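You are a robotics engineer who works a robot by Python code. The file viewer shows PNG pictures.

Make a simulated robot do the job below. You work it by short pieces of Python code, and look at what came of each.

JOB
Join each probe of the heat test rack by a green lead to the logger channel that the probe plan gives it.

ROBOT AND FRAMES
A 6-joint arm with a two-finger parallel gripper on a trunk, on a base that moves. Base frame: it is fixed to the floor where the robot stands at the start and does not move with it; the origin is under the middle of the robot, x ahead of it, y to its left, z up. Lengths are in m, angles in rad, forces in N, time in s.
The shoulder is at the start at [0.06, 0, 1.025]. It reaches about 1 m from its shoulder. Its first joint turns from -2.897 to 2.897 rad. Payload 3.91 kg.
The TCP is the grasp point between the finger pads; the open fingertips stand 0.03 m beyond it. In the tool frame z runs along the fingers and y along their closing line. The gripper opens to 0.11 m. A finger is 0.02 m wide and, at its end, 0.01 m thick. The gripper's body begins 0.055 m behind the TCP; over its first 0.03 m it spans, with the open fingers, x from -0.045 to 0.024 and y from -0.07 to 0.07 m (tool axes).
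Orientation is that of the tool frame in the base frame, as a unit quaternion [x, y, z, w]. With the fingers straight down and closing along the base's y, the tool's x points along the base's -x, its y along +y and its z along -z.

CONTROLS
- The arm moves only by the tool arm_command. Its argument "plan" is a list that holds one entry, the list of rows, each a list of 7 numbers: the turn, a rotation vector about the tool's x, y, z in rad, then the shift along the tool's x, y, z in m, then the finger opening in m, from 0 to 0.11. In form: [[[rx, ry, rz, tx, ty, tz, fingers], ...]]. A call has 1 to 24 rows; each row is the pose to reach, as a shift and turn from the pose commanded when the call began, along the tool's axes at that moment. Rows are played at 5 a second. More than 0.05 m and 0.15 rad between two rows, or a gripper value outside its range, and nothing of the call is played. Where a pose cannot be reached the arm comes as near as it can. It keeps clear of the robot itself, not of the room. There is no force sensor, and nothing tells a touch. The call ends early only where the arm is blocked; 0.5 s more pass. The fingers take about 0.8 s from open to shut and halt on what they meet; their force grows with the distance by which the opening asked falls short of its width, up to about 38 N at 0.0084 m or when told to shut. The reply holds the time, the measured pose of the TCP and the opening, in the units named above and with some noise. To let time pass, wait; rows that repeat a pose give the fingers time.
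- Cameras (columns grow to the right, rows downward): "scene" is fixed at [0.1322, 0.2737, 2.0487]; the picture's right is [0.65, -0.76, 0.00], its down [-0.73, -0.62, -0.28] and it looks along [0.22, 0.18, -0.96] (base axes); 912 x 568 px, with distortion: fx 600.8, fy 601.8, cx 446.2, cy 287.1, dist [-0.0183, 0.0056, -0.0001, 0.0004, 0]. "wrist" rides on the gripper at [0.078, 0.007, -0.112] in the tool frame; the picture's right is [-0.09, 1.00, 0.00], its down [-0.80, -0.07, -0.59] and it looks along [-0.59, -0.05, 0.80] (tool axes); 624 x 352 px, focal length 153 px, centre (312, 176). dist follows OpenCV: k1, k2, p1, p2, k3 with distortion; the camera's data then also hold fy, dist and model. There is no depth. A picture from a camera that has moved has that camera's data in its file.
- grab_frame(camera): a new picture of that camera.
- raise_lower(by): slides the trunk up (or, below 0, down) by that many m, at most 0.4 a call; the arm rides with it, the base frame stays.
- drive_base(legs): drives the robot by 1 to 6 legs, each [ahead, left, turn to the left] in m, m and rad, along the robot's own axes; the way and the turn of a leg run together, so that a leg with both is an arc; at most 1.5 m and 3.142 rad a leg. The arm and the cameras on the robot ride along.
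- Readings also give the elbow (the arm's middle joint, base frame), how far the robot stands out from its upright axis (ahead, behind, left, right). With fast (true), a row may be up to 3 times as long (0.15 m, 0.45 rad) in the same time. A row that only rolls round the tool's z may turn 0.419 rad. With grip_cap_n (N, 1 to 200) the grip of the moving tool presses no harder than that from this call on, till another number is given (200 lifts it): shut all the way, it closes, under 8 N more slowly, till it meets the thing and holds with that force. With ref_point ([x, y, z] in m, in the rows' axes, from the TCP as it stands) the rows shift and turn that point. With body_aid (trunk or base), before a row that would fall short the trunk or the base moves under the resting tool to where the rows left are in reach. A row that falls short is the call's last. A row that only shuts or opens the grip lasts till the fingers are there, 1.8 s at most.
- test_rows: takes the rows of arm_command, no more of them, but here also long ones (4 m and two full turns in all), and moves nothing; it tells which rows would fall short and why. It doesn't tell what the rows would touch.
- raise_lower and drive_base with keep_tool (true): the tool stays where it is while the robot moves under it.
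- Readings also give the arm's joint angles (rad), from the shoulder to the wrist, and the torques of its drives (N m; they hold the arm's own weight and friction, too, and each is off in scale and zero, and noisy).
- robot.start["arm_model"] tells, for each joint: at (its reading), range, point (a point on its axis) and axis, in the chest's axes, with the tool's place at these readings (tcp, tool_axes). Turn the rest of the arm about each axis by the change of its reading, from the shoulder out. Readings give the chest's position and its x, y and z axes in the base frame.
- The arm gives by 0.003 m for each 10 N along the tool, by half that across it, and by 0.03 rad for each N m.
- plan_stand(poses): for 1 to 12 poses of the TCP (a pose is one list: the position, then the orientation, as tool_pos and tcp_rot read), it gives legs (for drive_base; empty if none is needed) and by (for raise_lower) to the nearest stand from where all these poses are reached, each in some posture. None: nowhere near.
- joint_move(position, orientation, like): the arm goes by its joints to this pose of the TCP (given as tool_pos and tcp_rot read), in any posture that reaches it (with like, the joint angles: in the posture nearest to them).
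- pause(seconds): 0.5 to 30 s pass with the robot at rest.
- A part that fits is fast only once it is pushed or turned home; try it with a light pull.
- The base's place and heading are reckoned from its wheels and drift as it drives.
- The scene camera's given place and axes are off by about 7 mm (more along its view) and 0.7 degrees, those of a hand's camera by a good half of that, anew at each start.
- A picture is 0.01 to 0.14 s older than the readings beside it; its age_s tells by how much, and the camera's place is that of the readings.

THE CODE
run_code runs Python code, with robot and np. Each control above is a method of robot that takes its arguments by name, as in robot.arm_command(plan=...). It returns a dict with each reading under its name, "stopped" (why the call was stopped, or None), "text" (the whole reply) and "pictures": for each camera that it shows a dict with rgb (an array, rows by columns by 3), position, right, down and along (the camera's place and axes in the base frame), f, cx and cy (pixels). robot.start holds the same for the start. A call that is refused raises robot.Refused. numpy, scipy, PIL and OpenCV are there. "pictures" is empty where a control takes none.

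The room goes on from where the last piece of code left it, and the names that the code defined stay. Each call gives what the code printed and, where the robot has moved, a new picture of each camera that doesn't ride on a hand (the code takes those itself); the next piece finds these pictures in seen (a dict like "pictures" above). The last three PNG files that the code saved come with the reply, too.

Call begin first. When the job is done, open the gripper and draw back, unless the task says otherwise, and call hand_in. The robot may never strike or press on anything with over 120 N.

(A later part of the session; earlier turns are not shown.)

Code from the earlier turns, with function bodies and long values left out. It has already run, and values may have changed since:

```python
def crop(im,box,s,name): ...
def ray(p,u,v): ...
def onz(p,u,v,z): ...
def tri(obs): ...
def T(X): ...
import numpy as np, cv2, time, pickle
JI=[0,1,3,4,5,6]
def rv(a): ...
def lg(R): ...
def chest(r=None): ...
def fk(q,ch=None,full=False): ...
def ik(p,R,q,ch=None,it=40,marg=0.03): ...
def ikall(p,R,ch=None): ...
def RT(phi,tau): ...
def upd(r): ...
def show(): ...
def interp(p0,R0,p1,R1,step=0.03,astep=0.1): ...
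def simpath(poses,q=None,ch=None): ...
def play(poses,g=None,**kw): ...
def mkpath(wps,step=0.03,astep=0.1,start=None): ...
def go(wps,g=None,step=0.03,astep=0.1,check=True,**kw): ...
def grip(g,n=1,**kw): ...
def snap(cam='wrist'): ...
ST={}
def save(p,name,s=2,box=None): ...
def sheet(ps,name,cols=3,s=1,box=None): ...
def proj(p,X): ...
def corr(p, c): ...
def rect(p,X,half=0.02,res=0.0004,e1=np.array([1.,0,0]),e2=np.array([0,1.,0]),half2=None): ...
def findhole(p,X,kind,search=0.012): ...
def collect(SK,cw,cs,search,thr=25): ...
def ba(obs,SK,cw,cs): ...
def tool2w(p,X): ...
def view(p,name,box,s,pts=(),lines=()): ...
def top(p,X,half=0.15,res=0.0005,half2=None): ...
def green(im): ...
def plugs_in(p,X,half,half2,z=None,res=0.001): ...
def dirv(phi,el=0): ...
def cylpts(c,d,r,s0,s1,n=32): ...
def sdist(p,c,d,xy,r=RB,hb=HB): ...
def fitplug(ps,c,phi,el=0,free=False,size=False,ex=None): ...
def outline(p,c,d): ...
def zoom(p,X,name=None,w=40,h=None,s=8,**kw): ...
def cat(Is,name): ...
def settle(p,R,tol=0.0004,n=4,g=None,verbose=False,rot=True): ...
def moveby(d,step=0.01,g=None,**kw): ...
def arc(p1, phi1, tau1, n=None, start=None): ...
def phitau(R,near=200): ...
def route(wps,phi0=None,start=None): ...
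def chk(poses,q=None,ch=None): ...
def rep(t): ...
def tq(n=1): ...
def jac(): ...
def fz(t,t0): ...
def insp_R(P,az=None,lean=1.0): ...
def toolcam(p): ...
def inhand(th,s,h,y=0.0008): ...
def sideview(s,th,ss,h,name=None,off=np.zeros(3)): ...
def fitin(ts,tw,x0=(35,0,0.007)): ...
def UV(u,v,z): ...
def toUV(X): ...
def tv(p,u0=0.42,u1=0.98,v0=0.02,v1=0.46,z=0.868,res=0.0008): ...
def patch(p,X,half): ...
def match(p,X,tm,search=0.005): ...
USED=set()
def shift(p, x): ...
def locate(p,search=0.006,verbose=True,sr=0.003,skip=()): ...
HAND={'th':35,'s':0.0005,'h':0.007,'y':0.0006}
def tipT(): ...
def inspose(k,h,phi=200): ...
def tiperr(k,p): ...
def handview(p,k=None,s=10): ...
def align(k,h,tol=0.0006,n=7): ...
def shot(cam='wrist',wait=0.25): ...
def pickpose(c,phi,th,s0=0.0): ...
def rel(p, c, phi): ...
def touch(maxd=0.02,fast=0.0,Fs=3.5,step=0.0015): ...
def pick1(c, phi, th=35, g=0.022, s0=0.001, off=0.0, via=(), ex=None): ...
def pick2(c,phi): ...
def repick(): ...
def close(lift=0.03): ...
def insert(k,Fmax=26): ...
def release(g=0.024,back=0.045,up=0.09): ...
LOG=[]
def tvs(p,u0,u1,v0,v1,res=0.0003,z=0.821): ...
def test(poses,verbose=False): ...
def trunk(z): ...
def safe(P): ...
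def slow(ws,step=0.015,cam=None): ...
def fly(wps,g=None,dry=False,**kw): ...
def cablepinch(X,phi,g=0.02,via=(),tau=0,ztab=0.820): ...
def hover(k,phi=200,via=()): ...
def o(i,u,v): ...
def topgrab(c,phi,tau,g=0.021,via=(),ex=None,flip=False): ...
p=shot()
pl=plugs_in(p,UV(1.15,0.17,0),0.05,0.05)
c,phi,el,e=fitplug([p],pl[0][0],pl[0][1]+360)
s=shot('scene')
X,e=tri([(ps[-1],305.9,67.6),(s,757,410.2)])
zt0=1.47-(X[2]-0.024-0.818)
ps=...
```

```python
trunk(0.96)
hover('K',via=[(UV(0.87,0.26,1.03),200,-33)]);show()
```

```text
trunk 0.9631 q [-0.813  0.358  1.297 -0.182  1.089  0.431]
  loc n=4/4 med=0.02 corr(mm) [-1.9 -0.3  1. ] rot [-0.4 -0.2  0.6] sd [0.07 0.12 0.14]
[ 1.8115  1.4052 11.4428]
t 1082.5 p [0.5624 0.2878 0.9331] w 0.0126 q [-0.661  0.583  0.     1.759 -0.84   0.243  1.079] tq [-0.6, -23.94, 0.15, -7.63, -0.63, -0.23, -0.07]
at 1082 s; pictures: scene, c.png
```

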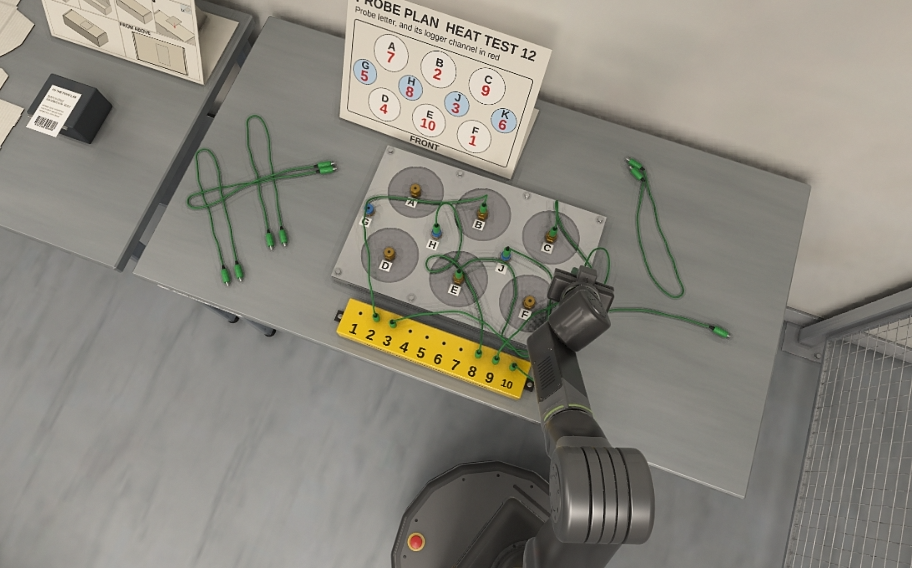

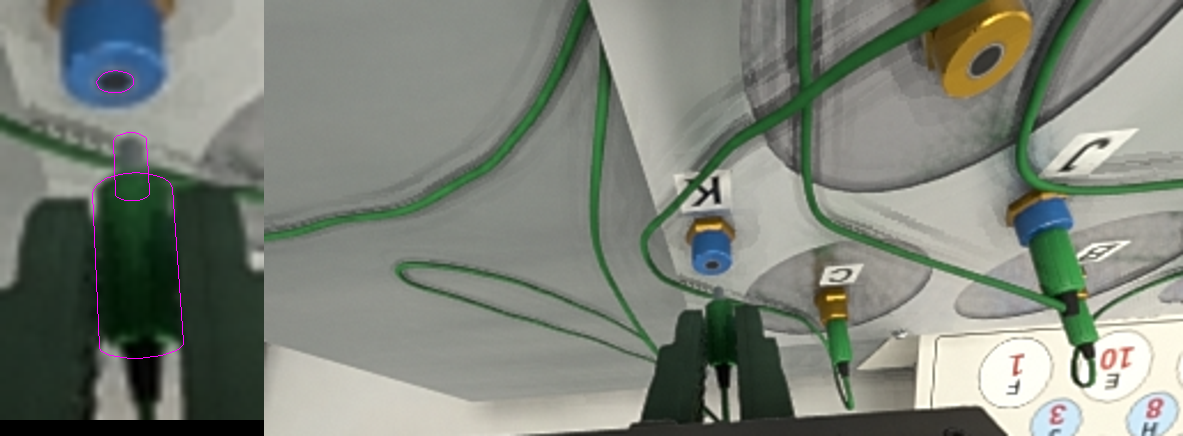

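```python
insert('K');release()
fly([(UV(0.92,0.20,1.08),215,-10)]);s=shot('scene');pl=plugs_in(s,UV(1.2,0.25,0),0.12,0.12);print([(toUV(a),b,c) for a,b,c in pl])
c,phi,_,e=fitplug([s],pl[0][0],pl[0][1]%360)
trunk(1.05);pick1(c,phi,th=37,via=[(UV(1.12,0.28,1.05),270,15)])
```

```text
loc n=4/4 med=0.02 corr(mm) [-1.9 -0.2  1. ] rot [-0.4 -0.3  0.6] sd [0.07 0.12 0.14]
  align [ 1.8  1.4 11.4]
  align [ 0.2 -1.   3.3]
  align [ 0.2 -1.1  3.5]
  align [-0.1  0.3  3.5]
locate: too few ['F']
[(0.1, 0.2, 1.4, 0.5), (-0.4, -0.2, -0.0, 0.9), (-0.2, -0.0, -1.6, 2.1), (-0.2, -0.0, -3.2, 4.7), (-0.5, -0.3, -3.4, 7.5), (-0.1, 0.1, -4.6, 10.0), (-0.4, -0.2, -4.9, 12.4), (0.1, 0.2, -9.3, 10.1), (0.8, -0.7, -9.1, 14.7)]
Traceback (most recent call last):
  File "code98", line 2, in <module>
    insert('K');release()
    ~~~~~~^^^^^
RuntimeError: lost
at 1095 s; pictures: scene
```

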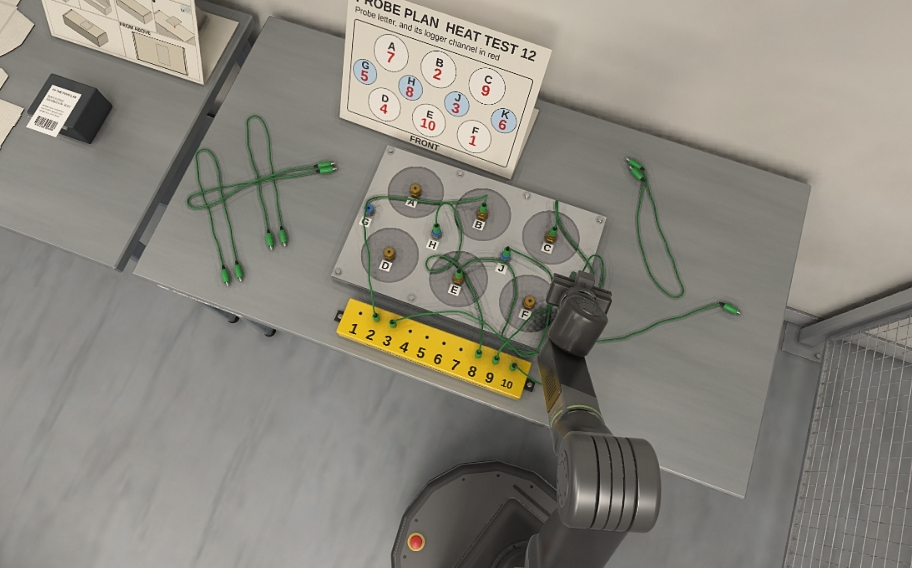

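```python
lib6=r'''
def track(k):
    r=shot();p=locate(r,verbose=False,skip=(k,))
    if p['nloc']>=3 and p['sd'].max()<0.0003: ST['fix']=p['tp']+p['tR']@tipT()-r['tp']-r['tR']@tipT();return p
    return shift(r,np.r_[0,0,0,ST['fix']])
def insert(k,Fmax=27,resume=False):
    if not resume:
        p=align(k,0.0035,tol=0.0005,n=6);r=shot();p=locate(r,verbose=False)
        if p['nloc']<3: raise RuntimeError('too few landmarks')
        ST['fix']=p['tp']+p['tR']@tipT()-r['tp']-r['tR']@tipT();ST['t0']=tq(3)
    else: p=track(k)
    t0=ST['t0'];log=[];home=False;prev=tiperr(k,p)[1][2]
    for i in range(24):
        t,e=tiperr(k,p);lat=np.array([t[0],t[1],0])*(0.6 if e[2]>0.3 else 0)
        play([(ST['pc']-lat-[0,0,0.002],ST['Rc'])]*2);p=track(k);F=fz(tq(2),t0);e=tiperr(k,p)[1];log.append((*e.round(1).tolist(),round(F,1)))
        if F>7 and e[2]>-1.5:
            print(log);cat([handview(p,k),view(p,None,(288,112,332,182),10)],'c.png');moveby([0,0,0.008],step=0.004);raise RuntimeError('missed the hole')
        if e[2]<-8.0 and F>15 and prev-e[2]<0.35: home=True;break
        if F>Fmax: break
        prev=e[2]
    print('  push',log);I0=handview(p,k,6)
    if not home: I0.save('c.png');moveby([0,0,F/2500],step=0.004);raise RuntimeError('not home')
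    eh=e.copy();play([(ST['pc']+[0,0,(F-3)/2800],ST['Rc'])]*2);log=[]
    for i in range(10):
        F=fz(tq(2),t0);log.append(round(F,1))
        if F<-3: break
        play([(ST['pc']+[0,0,0.001],ST['Rc'])]*2)
    p=track(k);e=tiperr(k,p)[1];print('  pull',log,'tip',e.round(1))
    play([(ST['pc']+[0,0,F/2500],ST['Rc'])]*2)
    cat([I0,view(p,None,(288,112,332,182),6)],'c.png')
    if e[2]-eh[2]>0.7: raise RuntimeError('came out')
    USED.add(k);LOG.append((k,dict(HAND),eh))
def release(g=0.024,back=0.045,up=0.09):
    grip(g,3);go([(ST['pc']-back*ST['Rc'][:,2],None)],step=0.012);p=shot();save(p,'b.png',3,(162,20,462,200));moveby([0,0,up],step=0.025)
'''
open('lib6.py','w').write(lib6);exec(lib6)
ST['fix']=np.array([-0.0019,-0.0002,0.001])
insert('K',resume=True);release()
fly([(UV(0.92,0.20,1.08),215,-10)]);s=shot('scene');pl=plugs_in(s,UV(1.2,0.3,0),0.12,0.12);print([(toUV(a),b,c) for a,b,c in pl])
```

```text
locate: too few ['F']
  push [(1.2, -2.6, -7.7, 19.2), (0.4, -1.3, -8.5, 23.7), (-0.1, -2.1, -8.4, 29.7)]
  pull [6.7, 5.7, 2.3, -0.1, -3.5] tip [ 1.3 -1.5 -7.3]
Traceback (most recent call last):
  File "code99", line 39, in <module>
    insert('K',resume=True);release()
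    ~~~~~~^^^^^^^^^^^^^^^^^
RuntimeError: came out
at 1103 s; pictures: scene, c.png
```

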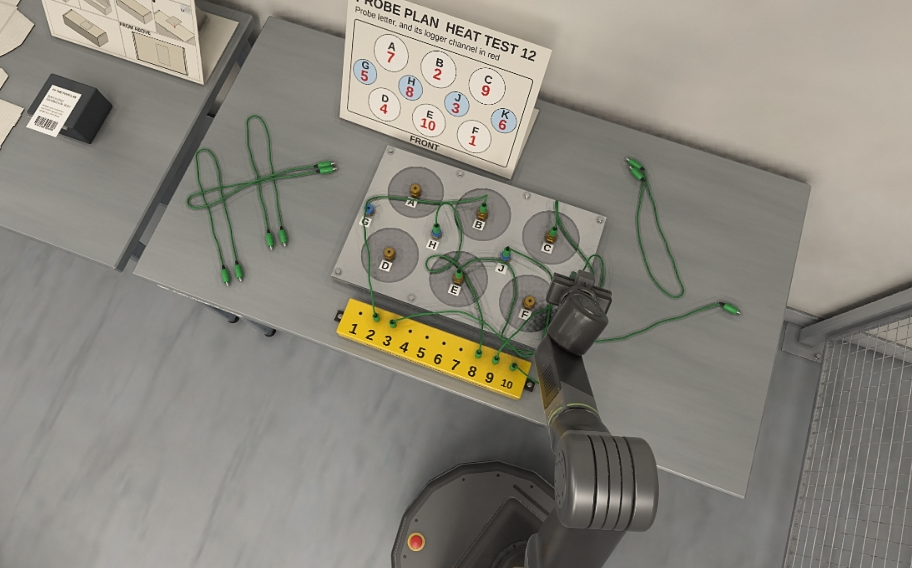

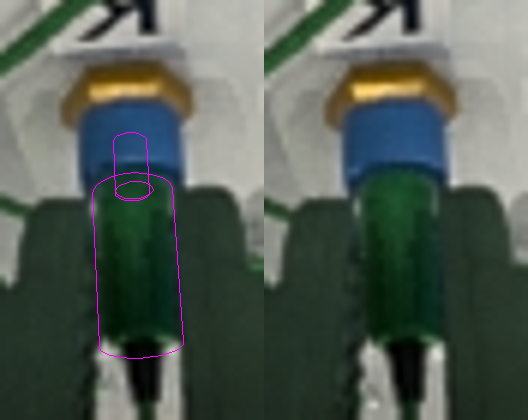

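```python
def imshift(a,b,box=(280,104,340,138)):
    g=lambda p:cv2.GaussianBlur(p['rgb'][box[1]-12:box[3]+12,box[0]-12:box[2]+12].astype(np.float32),(0,0),0.7)
    A=g(a)[12:-12,12:-12];B=g(b);r=cv2.matchTemplate(B,A,cv2.TM_CCOEFF_NORMED);i,j=np.unravel_index(r[1:-1,1:-1].argmax(),r[1:-1,1:-1].shape);i+=1;j+=1
    sp=lambda m,c,p:0.5*(m-p)/(m-2*c+p)
    return np.array([j-12+sp(*r[i,j-1:j+2]),i-12+sp(*r[i-1:i+2,j])]),r[i,j]
t0=ST['t0'];z=ST['pc'].copy()
play([(z-[0,0,0.004],ST['Rc'])]*2);a=shot();print(fz(tq(2),t0))
play([(z+[0,0,0.002],ST['Rc'])]*2);b=shot();print(fz(tq(2),t0),imshift(a,b))
play([(z,ST['Rc'])]*2);USED.add('K');release()
fly([(UV(0.92,0.20,1.08),215,-10)]);s=shot('scene');pl=plugs_in(s,UV(1.2,0.3,0),0.12,0.12);print([(toUV(a),b,c) for a,b,c in pl])
```

```text
8.835416763996898
-6.755523675382455 (array([-0.0334, -0.111 ]), np.float32(0.99608016))
[(array([1.2246, 0.3584, 0.826 ]), np.float64(-77.26207647973222), np.float64(400.0))]
at 1111 s; pictures: scene, b.png
```

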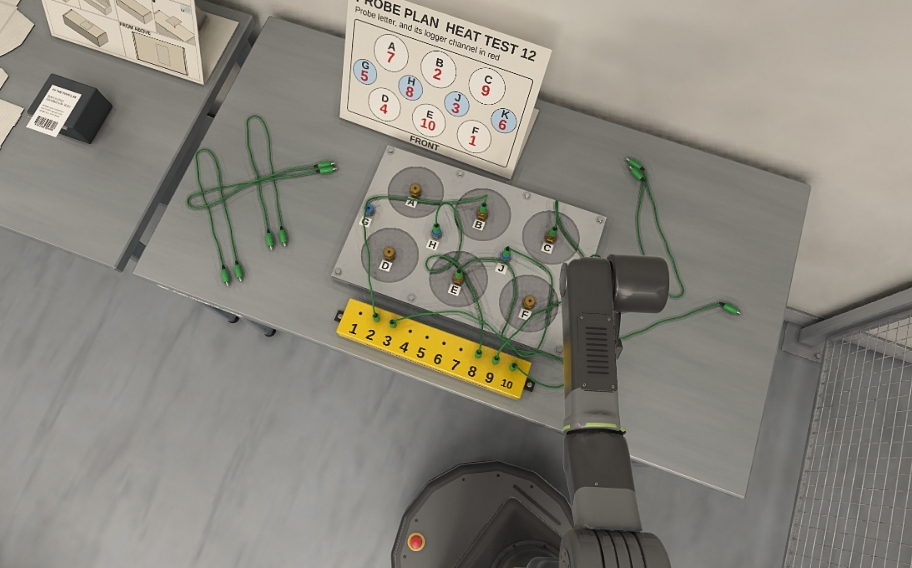

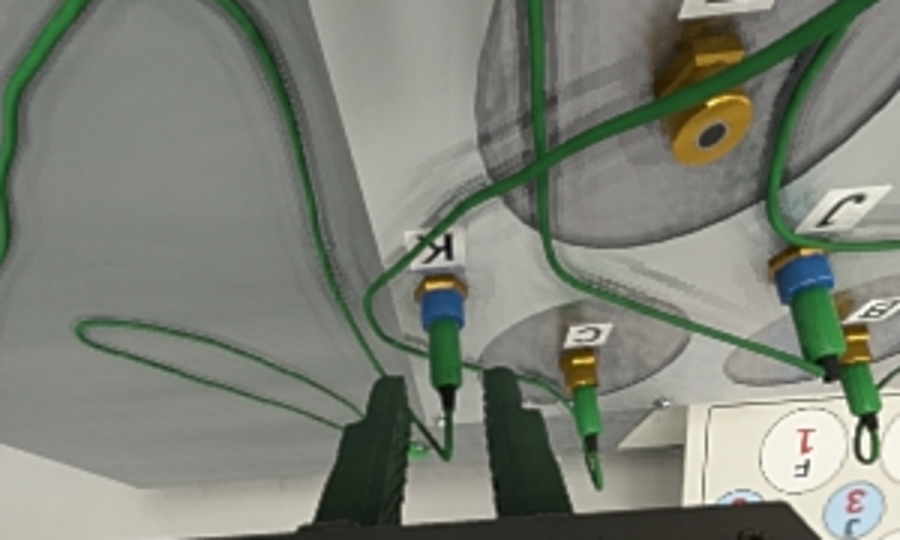

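```python
def track(k):
    r=shot();p=locate(r,verbose=False,skip=(k,))
    if not(p['nloc']>=3 and p['sd'].max()<0.0003):
        a=ST['good'];d,sc=imshift(a,r);print('   by image',d.round(2),round(float(sc),2))
        p=shift(a,np.r_[0,0,0,np.array([0,0,-0.00125*d[1]])-0.0011*d[0]*a['tR'][:,1]]);p['rgb']=r['rgb']
    ST['good']=p;return p
src=lib6[lib6.index('def insert'):].replace("ST['t0']=tq(3)","ST['t0']=tq(3);ST['good']=p");exec(src)
c,phi,_,e=fitplug([s],pl[0][0],pl[0][1]%360)
trunk(1.05);pick1(c,phi,th=37,via=[(UV(1.12,0.30,1.05),265,15)])
```

```text
trunk 1.0442 q [-0.634  0.449  1.48   0.007  1.033  0.014]
  seen [0.751  0.0081 0.826 ] 280.1 rms 0.08 moved [0.9 0.7 0. ]
  touch [-0.1, 0.7, 0.4, -0.1, -0.3, 2.6, 7.2] c1z 0.8204
  at touch: along,side,up [-0.6  0.4  7.8] dphi 0.7 rms 0.11
at 1126 s; pictures: scene, a.png
```

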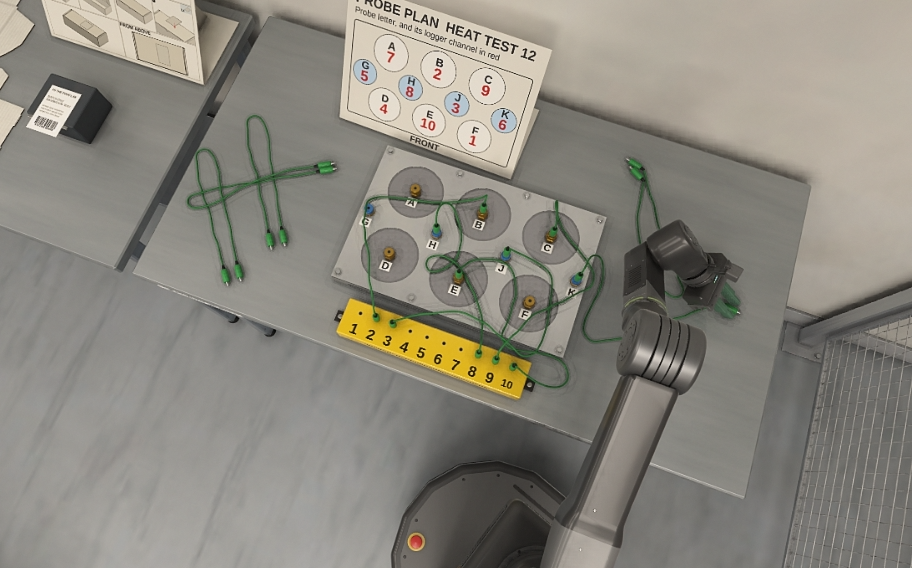

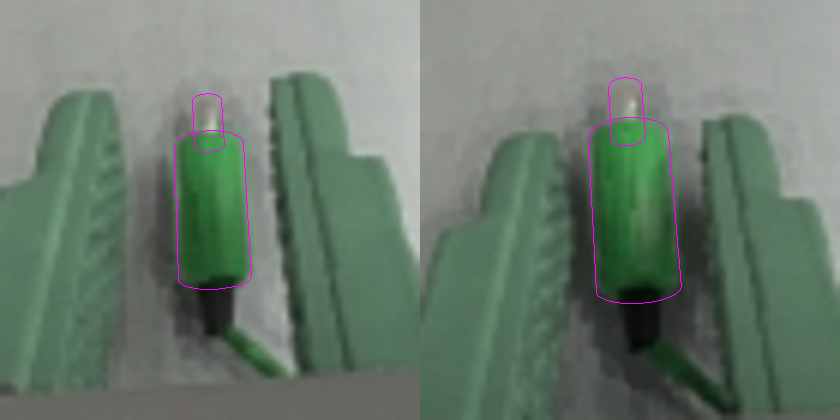

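```python
repick();close()
fly([(UV(1.15,0.30,0.97),270,35),(UV(1.0,0.14,1.05),225,-5),(UV(0.84,0.11,1.05),205,-20),(UV(0.69,0.12,1.02),200,-25)]);trunk(0.93)
hover(6)
```

```text
touch [-0.4, -0.3, -0.1, 3.0, 6.9] c1z 0.8207
  at touch: along,side,up [1.7 0.4 7.8] dphi -0.8 rms 0.11
  width 0.0121 0.0121 {'th': np.float64(36.628321935788534), 's': np.float64(0.0016519473799239289), 'h': 0.0078, 'y': 0.0005}
trunk 0.9331 q [-1.234  0.387  1.518 -0.405  0.991  1.07 ]
  loc n=15/15 med=0.08 corr(mm) [0.4 1.2 0.7] rot [ 0.6 -1.3  0.4] sd [0.06 0.04 0.08]
[ 0.1257  2.1984 10.8689]
at 1147 s; pictures: scene, a.png, b.png, c.png
```

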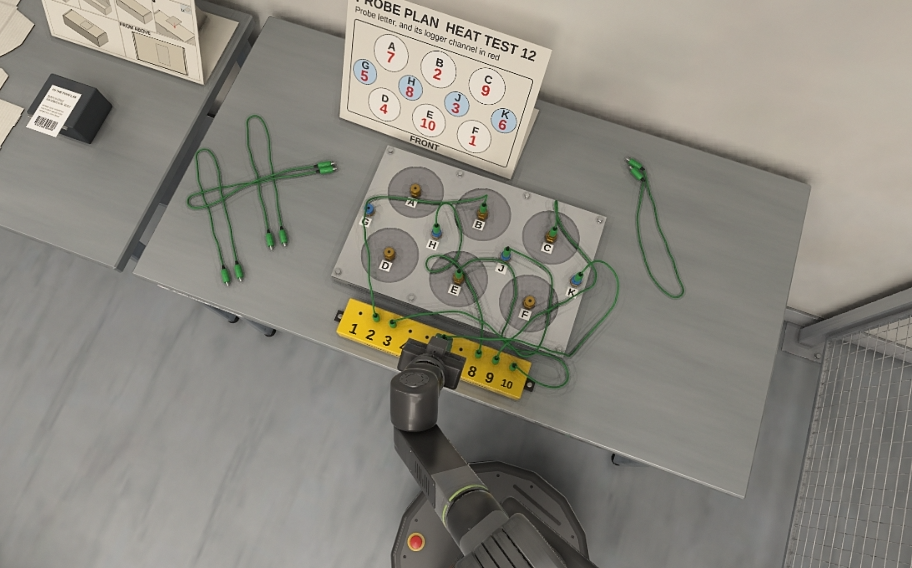

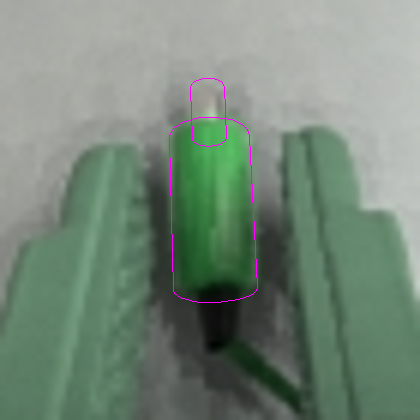

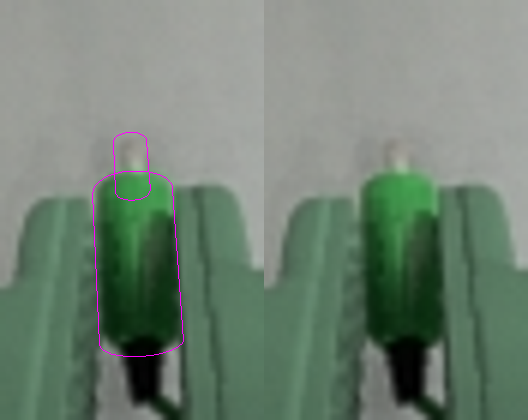

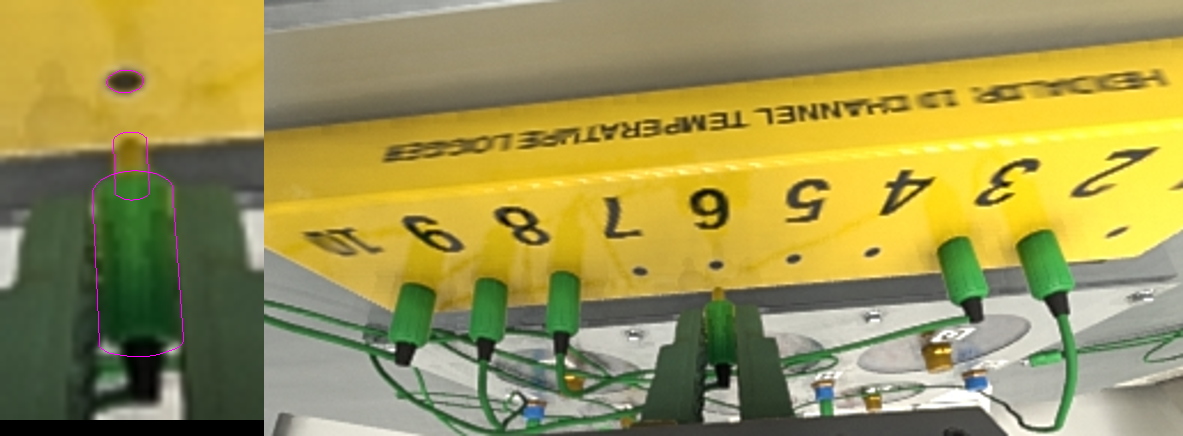

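```python
insert(6);release(g=0.022)
fly([(UV(0.76,0.12,1.09),200,-10)]);trunk(1.05)
s=shot('scene');save(tv(s,0.9,1.2,0.3,0.66,0.822,0.0004),'a.png',1)
```

```text
loc n=15/15 med=0.08 corr(mm) [0.4 1.2 0.7] rot [ 0.6 -1.3  0.4] sd [0.06 0.04 0.08]
  align [ 0.1  2.2 10.9]
  align [-0.1 -0.6  4.1]
  align [-0.3 -0.1  3.5]
  push [(0.3, -0.0, 1.1, -0.4), (0.1, 0.2, -0.6, -0.2), (0.0, 0.2, -1.6, 2.2), (-0.0, 0.1, -2.9, 5.4), (0.0, 0.1, -4.1, 6.5), (-0.0, 0.1, -5.1, 9.4), (0.0, 0.1, -5.6, 12.8), (-0.0, 0.1, -8.8, 10.9), (-0.0, 0.1, -9.7, 13.6), (-0.0, 0.1, -9.7, 17.7)]
  pull [2.3, 3.3, -2.6, -7.4] tip [-0.1  0.  -9.6]
trunk 1.0483 q [-1.047  0.408  1.541 -0.122  1.059  0.745]
at 1172 s; pictures: scene, c.png, b.png, a.png
```

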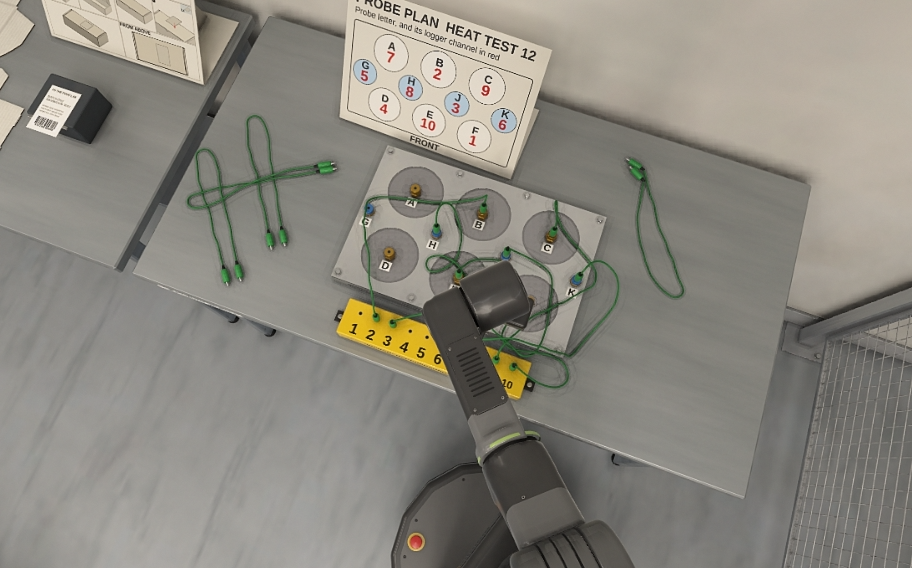

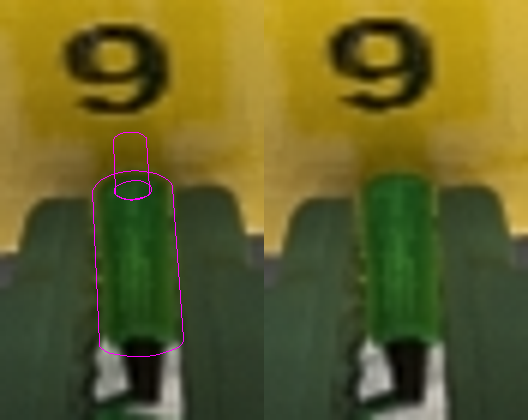

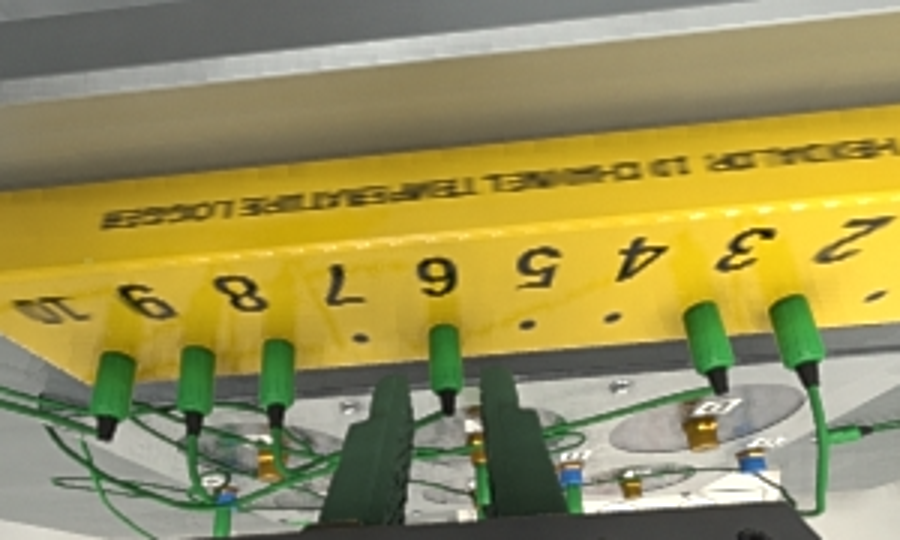

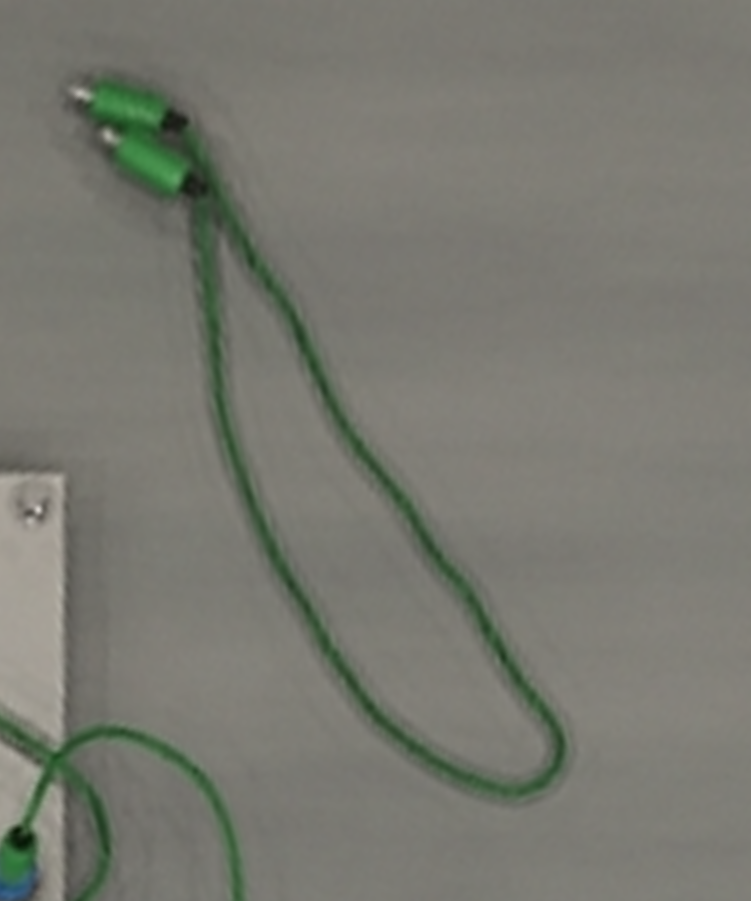

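```python
cablepinch(UV(0.9+398*0.0004,0.66-497*0.0004,0),234,tau=-15,via=[(UV(1.02,0.35,1.05),220,-12)])
z=ST['pc'][2]
slow([(1.16,0.38,z+0.01,245,-15),(1.27,0.22,z+0.005,235,-15)],step=0.012);pa=shot('scene')
grip(0.025,3);moveby([0,0,0.06]);fly([(UV(1.2,0.2,1.0),200,0)],g=0.08);upd(robot.pause(seconds=1));p=shot();s=shot('scene')
save(p,'b.png',3,(112,0,512,190))
```

```text
touch [-0.1, 0.1, -0.3, 0.0, 0.4, -1.0, -0.4, 2.1, 8.1] c1z 0.8255
width 0.0017
at 1201 s; pictures: scene, a.png, b.png
```

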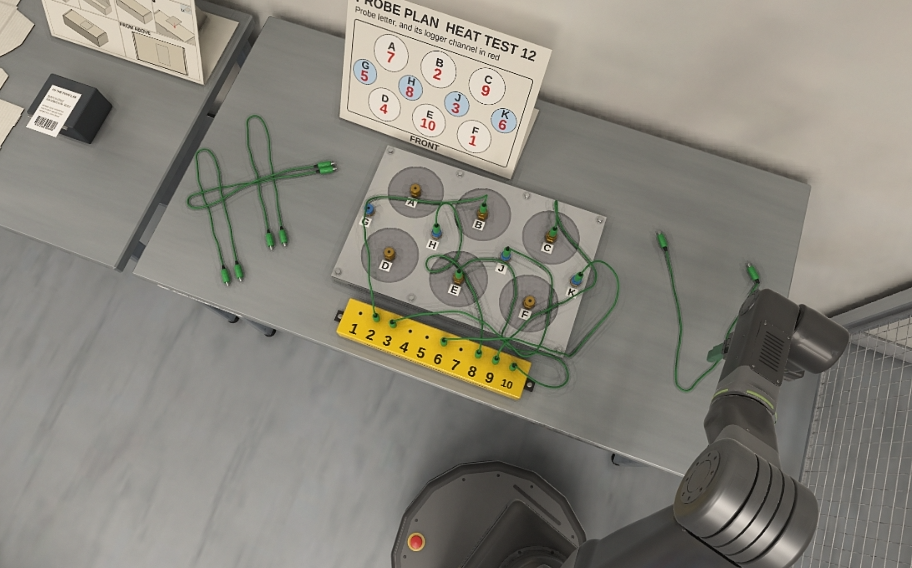

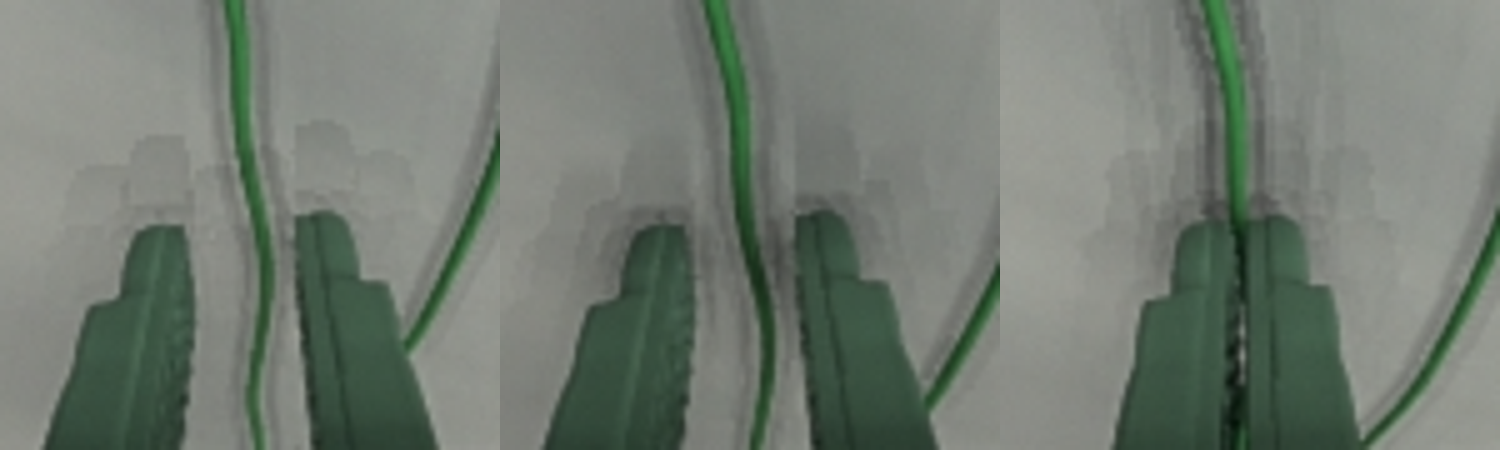

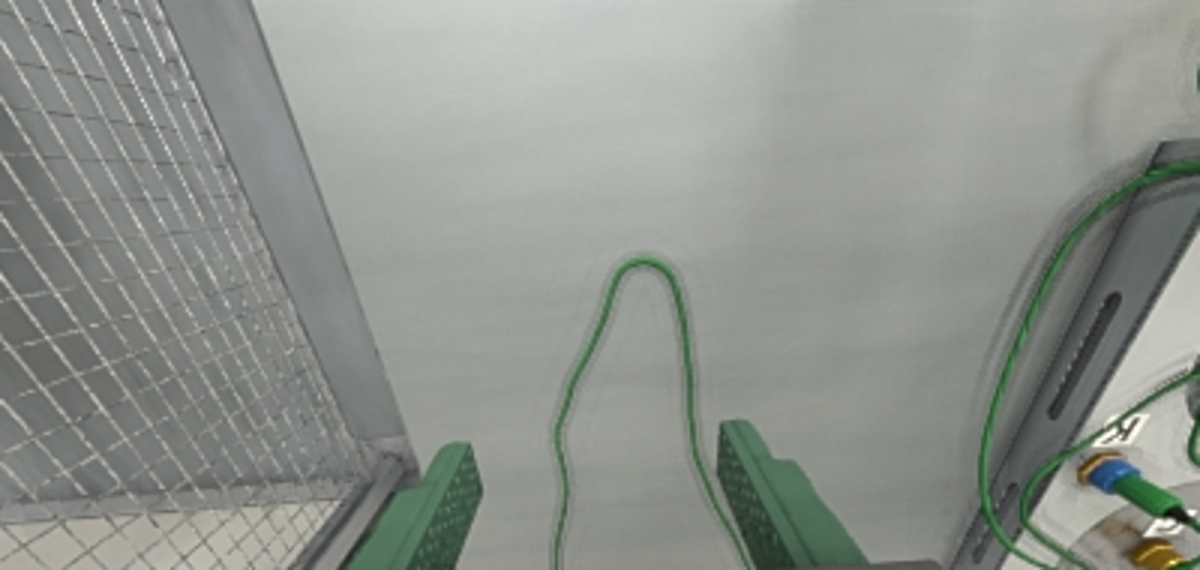

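```python
s=shot('scene')
print(plugs_in(s,UV(1.15,0.44,0),0.15,0.08))
print(USED, chest(), ST['phi'])
import inspect
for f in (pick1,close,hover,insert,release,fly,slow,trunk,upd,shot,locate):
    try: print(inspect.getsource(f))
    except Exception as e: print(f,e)
```

```text
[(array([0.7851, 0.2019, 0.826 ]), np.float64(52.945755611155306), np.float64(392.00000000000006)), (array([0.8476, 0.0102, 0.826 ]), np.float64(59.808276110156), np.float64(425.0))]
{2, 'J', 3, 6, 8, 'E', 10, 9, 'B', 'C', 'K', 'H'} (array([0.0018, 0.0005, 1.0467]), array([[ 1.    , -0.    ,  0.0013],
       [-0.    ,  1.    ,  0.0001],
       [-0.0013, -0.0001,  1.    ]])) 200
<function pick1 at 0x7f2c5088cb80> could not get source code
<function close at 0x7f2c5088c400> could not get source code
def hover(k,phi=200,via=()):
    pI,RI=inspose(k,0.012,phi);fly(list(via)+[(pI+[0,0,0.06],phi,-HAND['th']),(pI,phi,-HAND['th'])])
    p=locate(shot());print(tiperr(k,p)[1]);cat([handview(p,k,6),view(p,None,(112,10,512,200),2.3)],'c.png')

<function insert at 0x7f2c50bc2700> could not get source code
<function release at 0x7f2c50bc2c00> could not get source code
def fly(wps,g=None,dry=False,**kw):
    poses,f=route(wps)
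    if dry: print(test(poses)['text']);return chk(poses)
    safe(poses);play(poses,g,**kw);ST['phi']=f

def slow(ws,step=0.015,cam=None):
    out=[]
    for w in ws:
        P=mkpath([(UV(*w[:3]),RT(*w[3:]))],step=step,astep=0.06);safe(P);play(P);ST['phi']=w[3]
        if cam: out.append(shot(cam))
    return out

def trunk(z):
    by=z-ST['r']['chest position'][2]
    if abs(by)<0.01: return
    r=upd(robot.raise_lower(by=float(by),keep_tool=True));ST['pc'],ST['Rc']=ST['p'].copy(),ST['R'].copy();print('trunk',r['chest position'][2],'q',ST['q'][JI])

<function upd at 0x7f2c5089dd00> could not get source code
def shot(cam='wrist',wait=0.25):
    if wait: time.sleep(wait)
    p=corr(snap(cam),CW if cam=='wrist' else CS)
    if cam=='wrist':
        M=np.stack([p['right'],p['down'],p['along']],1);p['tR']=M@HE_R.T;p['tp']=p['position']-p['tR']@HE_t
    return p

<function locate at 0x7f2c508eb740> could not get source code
at 1201 s; pictures: none, as the robot has not moved
```

```python
import glob,os
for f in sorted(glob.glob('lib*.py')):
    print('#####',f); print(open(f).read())
save(s['rgb'],'s.png') if False else None
```

```text
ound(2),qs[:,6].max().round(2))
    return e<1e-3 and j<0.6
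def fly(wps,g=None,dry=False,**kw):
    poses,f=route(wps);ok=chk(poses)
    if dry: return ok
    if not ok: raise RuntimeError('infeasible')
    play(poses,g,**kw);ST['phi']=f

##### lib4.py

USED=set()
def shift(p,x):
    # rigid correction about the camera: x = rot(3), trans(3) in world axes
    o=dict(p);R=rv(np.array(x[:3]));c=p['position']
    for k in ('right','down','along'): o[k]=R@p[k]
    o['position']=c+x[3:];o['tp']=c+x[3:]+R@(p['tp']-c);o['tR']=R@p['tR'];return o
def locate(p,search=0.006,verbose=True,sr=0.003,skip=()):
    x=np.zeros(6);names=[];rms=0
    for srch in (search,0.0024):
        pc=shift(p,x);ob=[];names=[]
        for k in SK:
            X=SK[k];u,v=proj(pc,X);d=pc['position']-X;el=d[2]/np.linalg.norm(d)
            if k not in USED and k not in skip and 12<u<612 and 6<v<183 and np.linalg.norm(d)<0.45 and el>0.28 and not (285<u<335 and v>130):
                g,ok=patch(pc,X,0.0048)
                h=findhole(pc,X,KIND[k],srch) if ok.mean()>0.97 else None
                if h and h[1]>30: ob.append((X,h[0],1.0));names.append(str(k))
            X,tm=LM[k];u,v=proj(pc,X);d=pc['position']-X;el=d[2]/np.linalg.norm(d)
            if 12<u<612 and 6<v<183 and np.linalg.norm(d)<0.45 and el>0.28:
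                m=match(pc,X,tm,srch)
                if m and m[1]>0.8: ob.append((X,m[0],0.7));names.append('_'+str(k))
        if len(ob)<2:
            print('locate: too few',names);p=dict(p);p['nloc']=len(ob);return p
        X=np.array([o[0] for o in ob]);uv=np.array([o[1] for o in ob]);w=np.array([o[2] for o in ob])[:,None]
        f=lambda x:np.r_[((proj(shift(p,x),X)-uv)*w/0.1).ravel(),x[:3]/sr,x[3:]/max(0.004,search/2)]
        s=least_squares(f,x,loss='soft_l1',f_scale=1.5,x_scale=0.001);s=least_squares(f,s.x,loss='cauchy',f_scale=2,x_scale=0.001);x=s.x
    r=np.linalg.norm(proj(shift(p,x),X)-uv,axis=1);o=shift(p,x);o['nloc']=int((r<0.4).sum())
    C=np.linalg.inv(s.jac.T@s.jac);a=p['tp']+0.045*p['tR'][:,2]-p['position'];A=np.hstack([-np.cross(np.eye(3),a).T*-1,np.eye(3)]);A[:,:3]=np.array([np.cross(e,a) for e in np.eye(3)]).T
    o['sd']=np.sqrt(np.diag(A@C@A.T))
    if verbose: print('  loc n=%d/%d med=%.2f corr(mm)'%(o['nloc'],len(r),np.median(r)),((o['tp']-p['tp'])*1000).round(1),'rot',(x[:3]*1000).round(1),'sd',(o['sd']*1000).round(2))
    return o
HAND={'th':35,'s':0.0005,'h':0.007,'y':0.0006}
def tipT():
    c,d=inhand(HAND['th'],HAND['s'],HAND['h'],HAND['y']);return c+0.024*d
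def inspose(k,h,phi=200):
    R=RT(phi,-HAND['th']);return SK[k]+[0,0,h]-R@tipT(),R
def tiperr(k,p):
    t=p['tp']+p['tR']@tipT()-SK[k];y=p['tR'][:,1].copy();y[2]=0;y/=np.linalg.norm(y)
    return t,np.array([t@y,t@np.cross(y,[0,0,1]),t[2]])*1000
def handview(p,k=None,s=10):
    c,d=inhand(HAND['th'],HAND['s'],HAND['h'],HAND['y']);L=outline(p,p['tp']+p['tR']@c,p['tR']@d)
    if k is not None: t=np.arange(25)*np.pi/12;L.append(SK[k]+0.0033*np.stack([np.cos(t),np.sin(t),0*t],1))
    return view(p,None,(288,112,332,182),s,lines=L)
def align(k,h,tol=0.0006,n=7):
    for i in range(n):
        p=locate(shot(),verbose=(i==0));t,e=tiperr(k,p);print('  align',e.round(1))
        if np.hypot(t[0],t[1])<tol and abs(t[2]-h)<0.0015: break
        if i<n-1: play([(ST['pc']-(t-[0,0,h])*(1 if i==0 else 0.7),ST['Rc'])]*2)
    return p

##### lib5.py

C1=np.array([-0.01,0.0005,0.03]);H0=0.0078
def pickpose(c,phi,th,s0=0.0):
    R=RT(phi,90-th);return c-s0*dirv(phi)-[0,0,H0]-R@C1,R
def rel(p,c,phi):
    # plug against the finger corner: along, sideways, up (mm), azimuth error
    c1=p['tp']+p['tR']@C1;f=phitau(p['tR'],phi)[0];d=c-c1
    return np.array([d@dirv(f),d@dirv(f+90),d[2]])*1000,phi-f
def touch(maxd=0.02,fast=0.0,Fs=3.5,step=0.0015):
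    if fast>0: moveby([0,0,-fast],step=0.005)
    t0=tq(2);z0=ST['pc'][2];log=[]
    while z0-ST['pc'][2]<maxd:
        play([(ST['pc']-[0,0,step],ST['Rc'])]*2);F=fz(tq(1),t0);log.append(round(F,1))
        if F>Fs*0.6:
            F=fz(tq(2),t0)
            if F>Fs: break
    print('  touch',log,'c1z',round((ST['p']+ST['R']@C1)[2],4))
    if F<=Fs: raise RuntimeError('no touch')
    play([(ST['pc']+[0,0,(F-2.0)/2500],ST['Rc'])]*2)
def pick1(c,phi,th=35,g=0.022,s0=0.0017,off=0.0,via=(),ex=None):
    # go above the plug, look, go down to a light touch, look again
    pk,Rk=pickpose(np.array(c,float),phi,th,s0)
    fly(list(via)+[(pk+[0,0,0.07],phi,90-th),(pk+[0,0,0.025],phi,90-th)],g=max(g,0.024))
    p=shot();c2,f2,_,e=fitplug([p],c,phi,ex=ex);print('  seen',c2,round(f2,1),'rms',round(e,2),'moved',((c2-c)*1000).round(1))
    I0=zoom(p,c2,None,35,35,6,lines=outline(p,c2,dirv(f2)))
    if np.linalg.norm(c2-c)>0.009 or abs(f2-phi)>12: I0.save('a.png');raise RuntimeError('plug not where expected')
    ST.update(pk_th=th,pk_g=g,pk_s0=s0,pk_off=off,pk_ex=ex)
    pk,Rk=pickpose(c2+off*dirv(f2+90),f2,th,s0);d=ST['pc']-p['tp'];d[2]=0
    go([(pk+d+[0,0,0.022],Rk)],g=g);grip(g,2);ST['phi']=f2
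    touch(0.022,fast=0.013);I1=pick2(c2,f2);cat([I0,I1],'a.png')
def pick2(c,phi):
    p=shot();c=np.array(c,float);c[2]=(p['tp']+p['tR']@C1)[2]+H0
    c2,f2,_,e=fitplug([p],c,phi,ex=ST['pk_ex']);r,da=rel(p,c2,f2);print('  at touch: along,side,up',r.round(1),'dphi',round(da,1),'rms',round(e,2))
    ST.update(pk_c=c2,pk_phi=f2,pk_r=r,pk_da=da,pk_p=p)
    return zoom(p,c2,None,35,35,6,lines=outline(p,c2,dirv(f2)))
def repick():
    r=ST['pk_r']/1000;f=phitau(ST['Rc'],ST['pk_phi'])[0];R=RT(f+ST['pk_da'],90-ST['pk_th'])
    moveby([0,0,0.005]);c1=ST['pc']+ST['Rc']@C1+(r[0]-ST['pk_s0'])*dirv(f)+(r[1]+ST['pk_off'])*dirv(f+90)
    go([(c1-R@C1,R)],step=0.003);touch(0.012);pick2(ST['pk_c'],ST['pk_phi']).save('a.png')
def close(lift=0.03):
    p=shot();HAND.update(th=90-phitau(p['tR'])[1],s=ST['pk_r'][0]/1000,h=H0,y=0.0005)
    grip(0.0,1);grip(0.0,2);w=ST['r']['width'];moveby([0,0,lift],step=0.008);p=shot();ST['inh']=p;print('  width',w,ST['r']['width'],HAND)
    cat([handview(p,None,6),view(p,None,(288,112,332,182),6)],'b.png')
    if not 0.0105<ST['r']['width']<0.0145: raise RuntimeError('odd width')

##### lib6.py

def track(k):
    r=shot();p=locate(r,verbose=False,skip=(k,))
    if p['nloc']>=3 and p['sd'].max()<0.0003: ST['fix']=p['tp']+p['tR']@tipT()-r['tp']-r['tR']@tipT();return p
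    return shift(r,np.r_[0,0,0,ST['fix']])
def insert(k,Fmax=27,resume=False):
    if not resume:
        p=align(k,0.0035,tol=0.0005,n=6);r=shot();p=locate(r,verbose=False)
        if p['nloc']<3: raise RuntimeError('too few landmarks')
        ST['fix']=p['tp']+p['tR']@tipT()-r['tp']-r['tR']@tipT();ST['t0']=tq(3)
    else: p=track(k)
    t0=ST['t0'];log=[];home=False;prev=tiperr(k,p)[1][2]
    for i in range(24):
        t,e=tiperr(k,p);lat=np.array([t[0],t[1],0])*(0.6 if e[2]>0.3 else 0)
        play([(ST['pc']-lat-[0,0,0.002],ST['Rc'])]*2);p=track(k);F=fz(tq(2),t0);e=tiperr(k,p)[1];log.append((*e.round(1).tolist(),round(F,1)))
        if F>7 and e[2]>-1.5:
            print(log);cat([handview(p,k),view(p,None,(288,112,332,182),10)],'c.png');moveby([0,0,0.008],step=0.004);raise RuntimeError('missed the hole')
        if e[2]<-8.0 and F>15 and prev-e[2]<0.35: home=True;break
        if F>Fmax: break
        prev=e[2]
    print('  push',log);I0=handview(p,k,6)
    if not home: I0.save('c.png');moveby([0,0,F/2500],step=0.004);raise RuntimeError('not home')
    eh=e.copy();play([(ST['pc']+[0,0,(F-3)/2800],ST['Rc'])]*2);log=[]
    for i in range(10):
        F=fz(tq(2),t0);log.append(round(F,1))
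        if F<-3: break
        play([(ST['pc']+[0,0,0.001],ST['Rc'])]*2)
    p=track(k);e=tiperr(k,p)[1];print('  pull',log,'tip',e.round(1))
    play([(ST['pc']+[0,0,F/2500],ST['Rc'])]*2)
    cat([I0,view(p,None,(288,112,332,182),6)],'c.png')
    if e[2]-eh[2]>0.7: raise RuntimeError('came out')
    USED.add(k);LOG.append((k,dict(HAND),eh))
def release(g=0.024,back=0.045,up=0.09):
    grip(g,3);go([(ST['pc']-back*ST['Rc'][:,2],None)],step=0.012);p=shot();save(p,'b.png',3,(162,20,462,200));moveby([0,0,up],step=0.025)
at 1201 s; pictures: none, as the robot has not moved
```

```python
s=shot('scene');view(s,'s.png',None,1.6) if True else None
pl=plugs_in(s,UV(1.15,0.44,0),0.15,0.08)
F7=[]
for c,f,a in pl:
    c2,f2,_,e=fitplug([s],c,f);F7.append((c2,f2));print(c2,toUV(c2),f2,e)
    for z in (0.95,1.05):
        ch=chest();ch[0][2]=z
        print(z,[q[JI].round(2) for q in ikall(*pickpose(c2,f2,37),ch)])
print(ST['q'][JI])
zoom(s,UV(1.1,0.3,0.82),'a.png',140,110,4,lines=outline(s,F7[0][0],dirv(F7[0][1]))+outline(s,F7[1][0],dirv(F7[1][1])))
```

```text
[0.7857 0.2024 0.826 ] [1.0531 0.4567 0.826 ] 53.58992928979898 0.05751339899651454
0.95 [array([-0.14,  1.02,  1.  ,  1.08,  0.7 ,  1.63]), array([-0.08,  1.05,  1.28, -1.69, -0.65, -2.03])]
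1.05 [array([-0.12,  1.18,  0.97,  1.24,  0.66,  1.42]), array([-0.1 ,  1.22,  1.26, -1.48, -0.64, -2.28])]
[0.8482 0.0112 0.826 ] [1.2542 0.4521 0.826 ] 59.11099678502352 0.05602175304168925
0.95 [array([0.15, 1.2 , 0.61, 0.96, 1.12, 1.6 ]), array([ 0.25,  1.24,  0.84, -2.07, -1.06, -1.85])]
1.05 [array([0.16, 1.35, 0.58, 1.02, 1.06, 1.49]), array([ 0.24,  1.39,  0.82, -1.99, -0.99, -1.99])]
[-0.079  0.672  1.37  -0.002  1.094 -0.262]
at 1201 s; pictures: s.png, a.png
```

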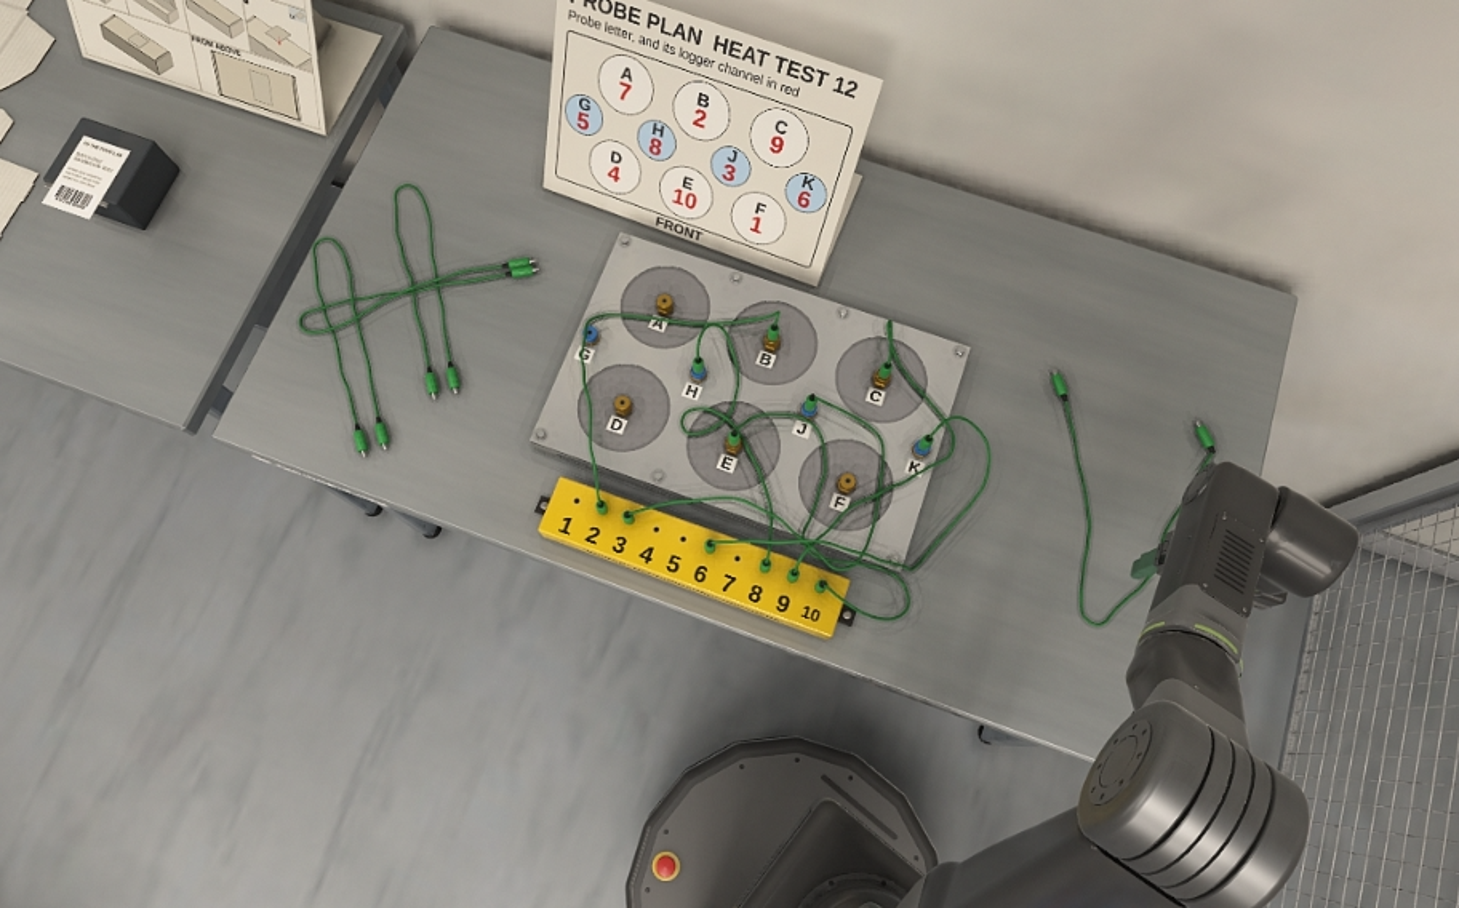

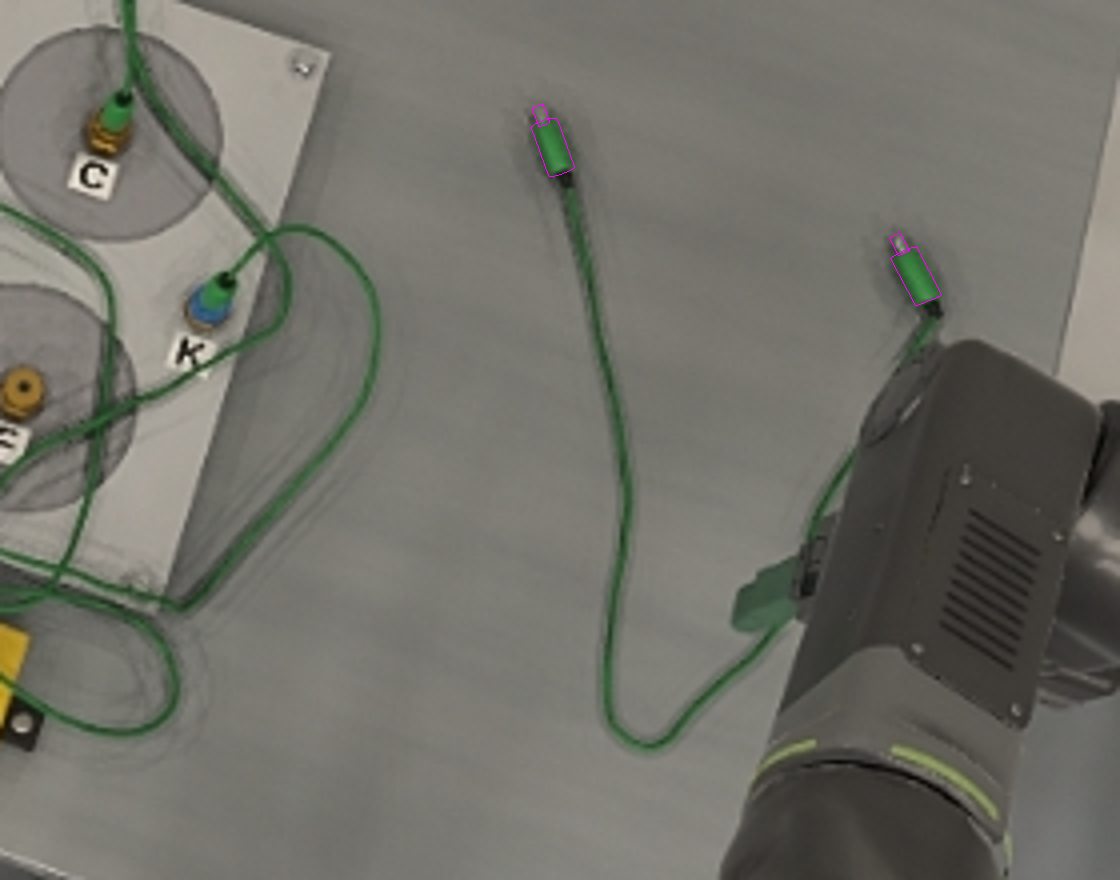

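```python
c,f=F7[0]
pick1(c,f,th=37,g=0.022,via=[(UV(1.10,0.30,1.0),140,15),(UV(1.06,0.40,0.97),85,35)])
```

```text
seen [0.7844 0.2021 0.826 ] 53.2 rms 0.09 moved [-1.2 -0.3  0. ]
  touch [0.2, 0.4, 0.1, 0.1, 0.5, -0.3, 2.4, 8.9] c1z 0.8202
  at touch: along,side,up [ 2.  -0.5  7.8] dphi 0.6 rms 0.11
at 1218 s; pictures: scene, a.png
```

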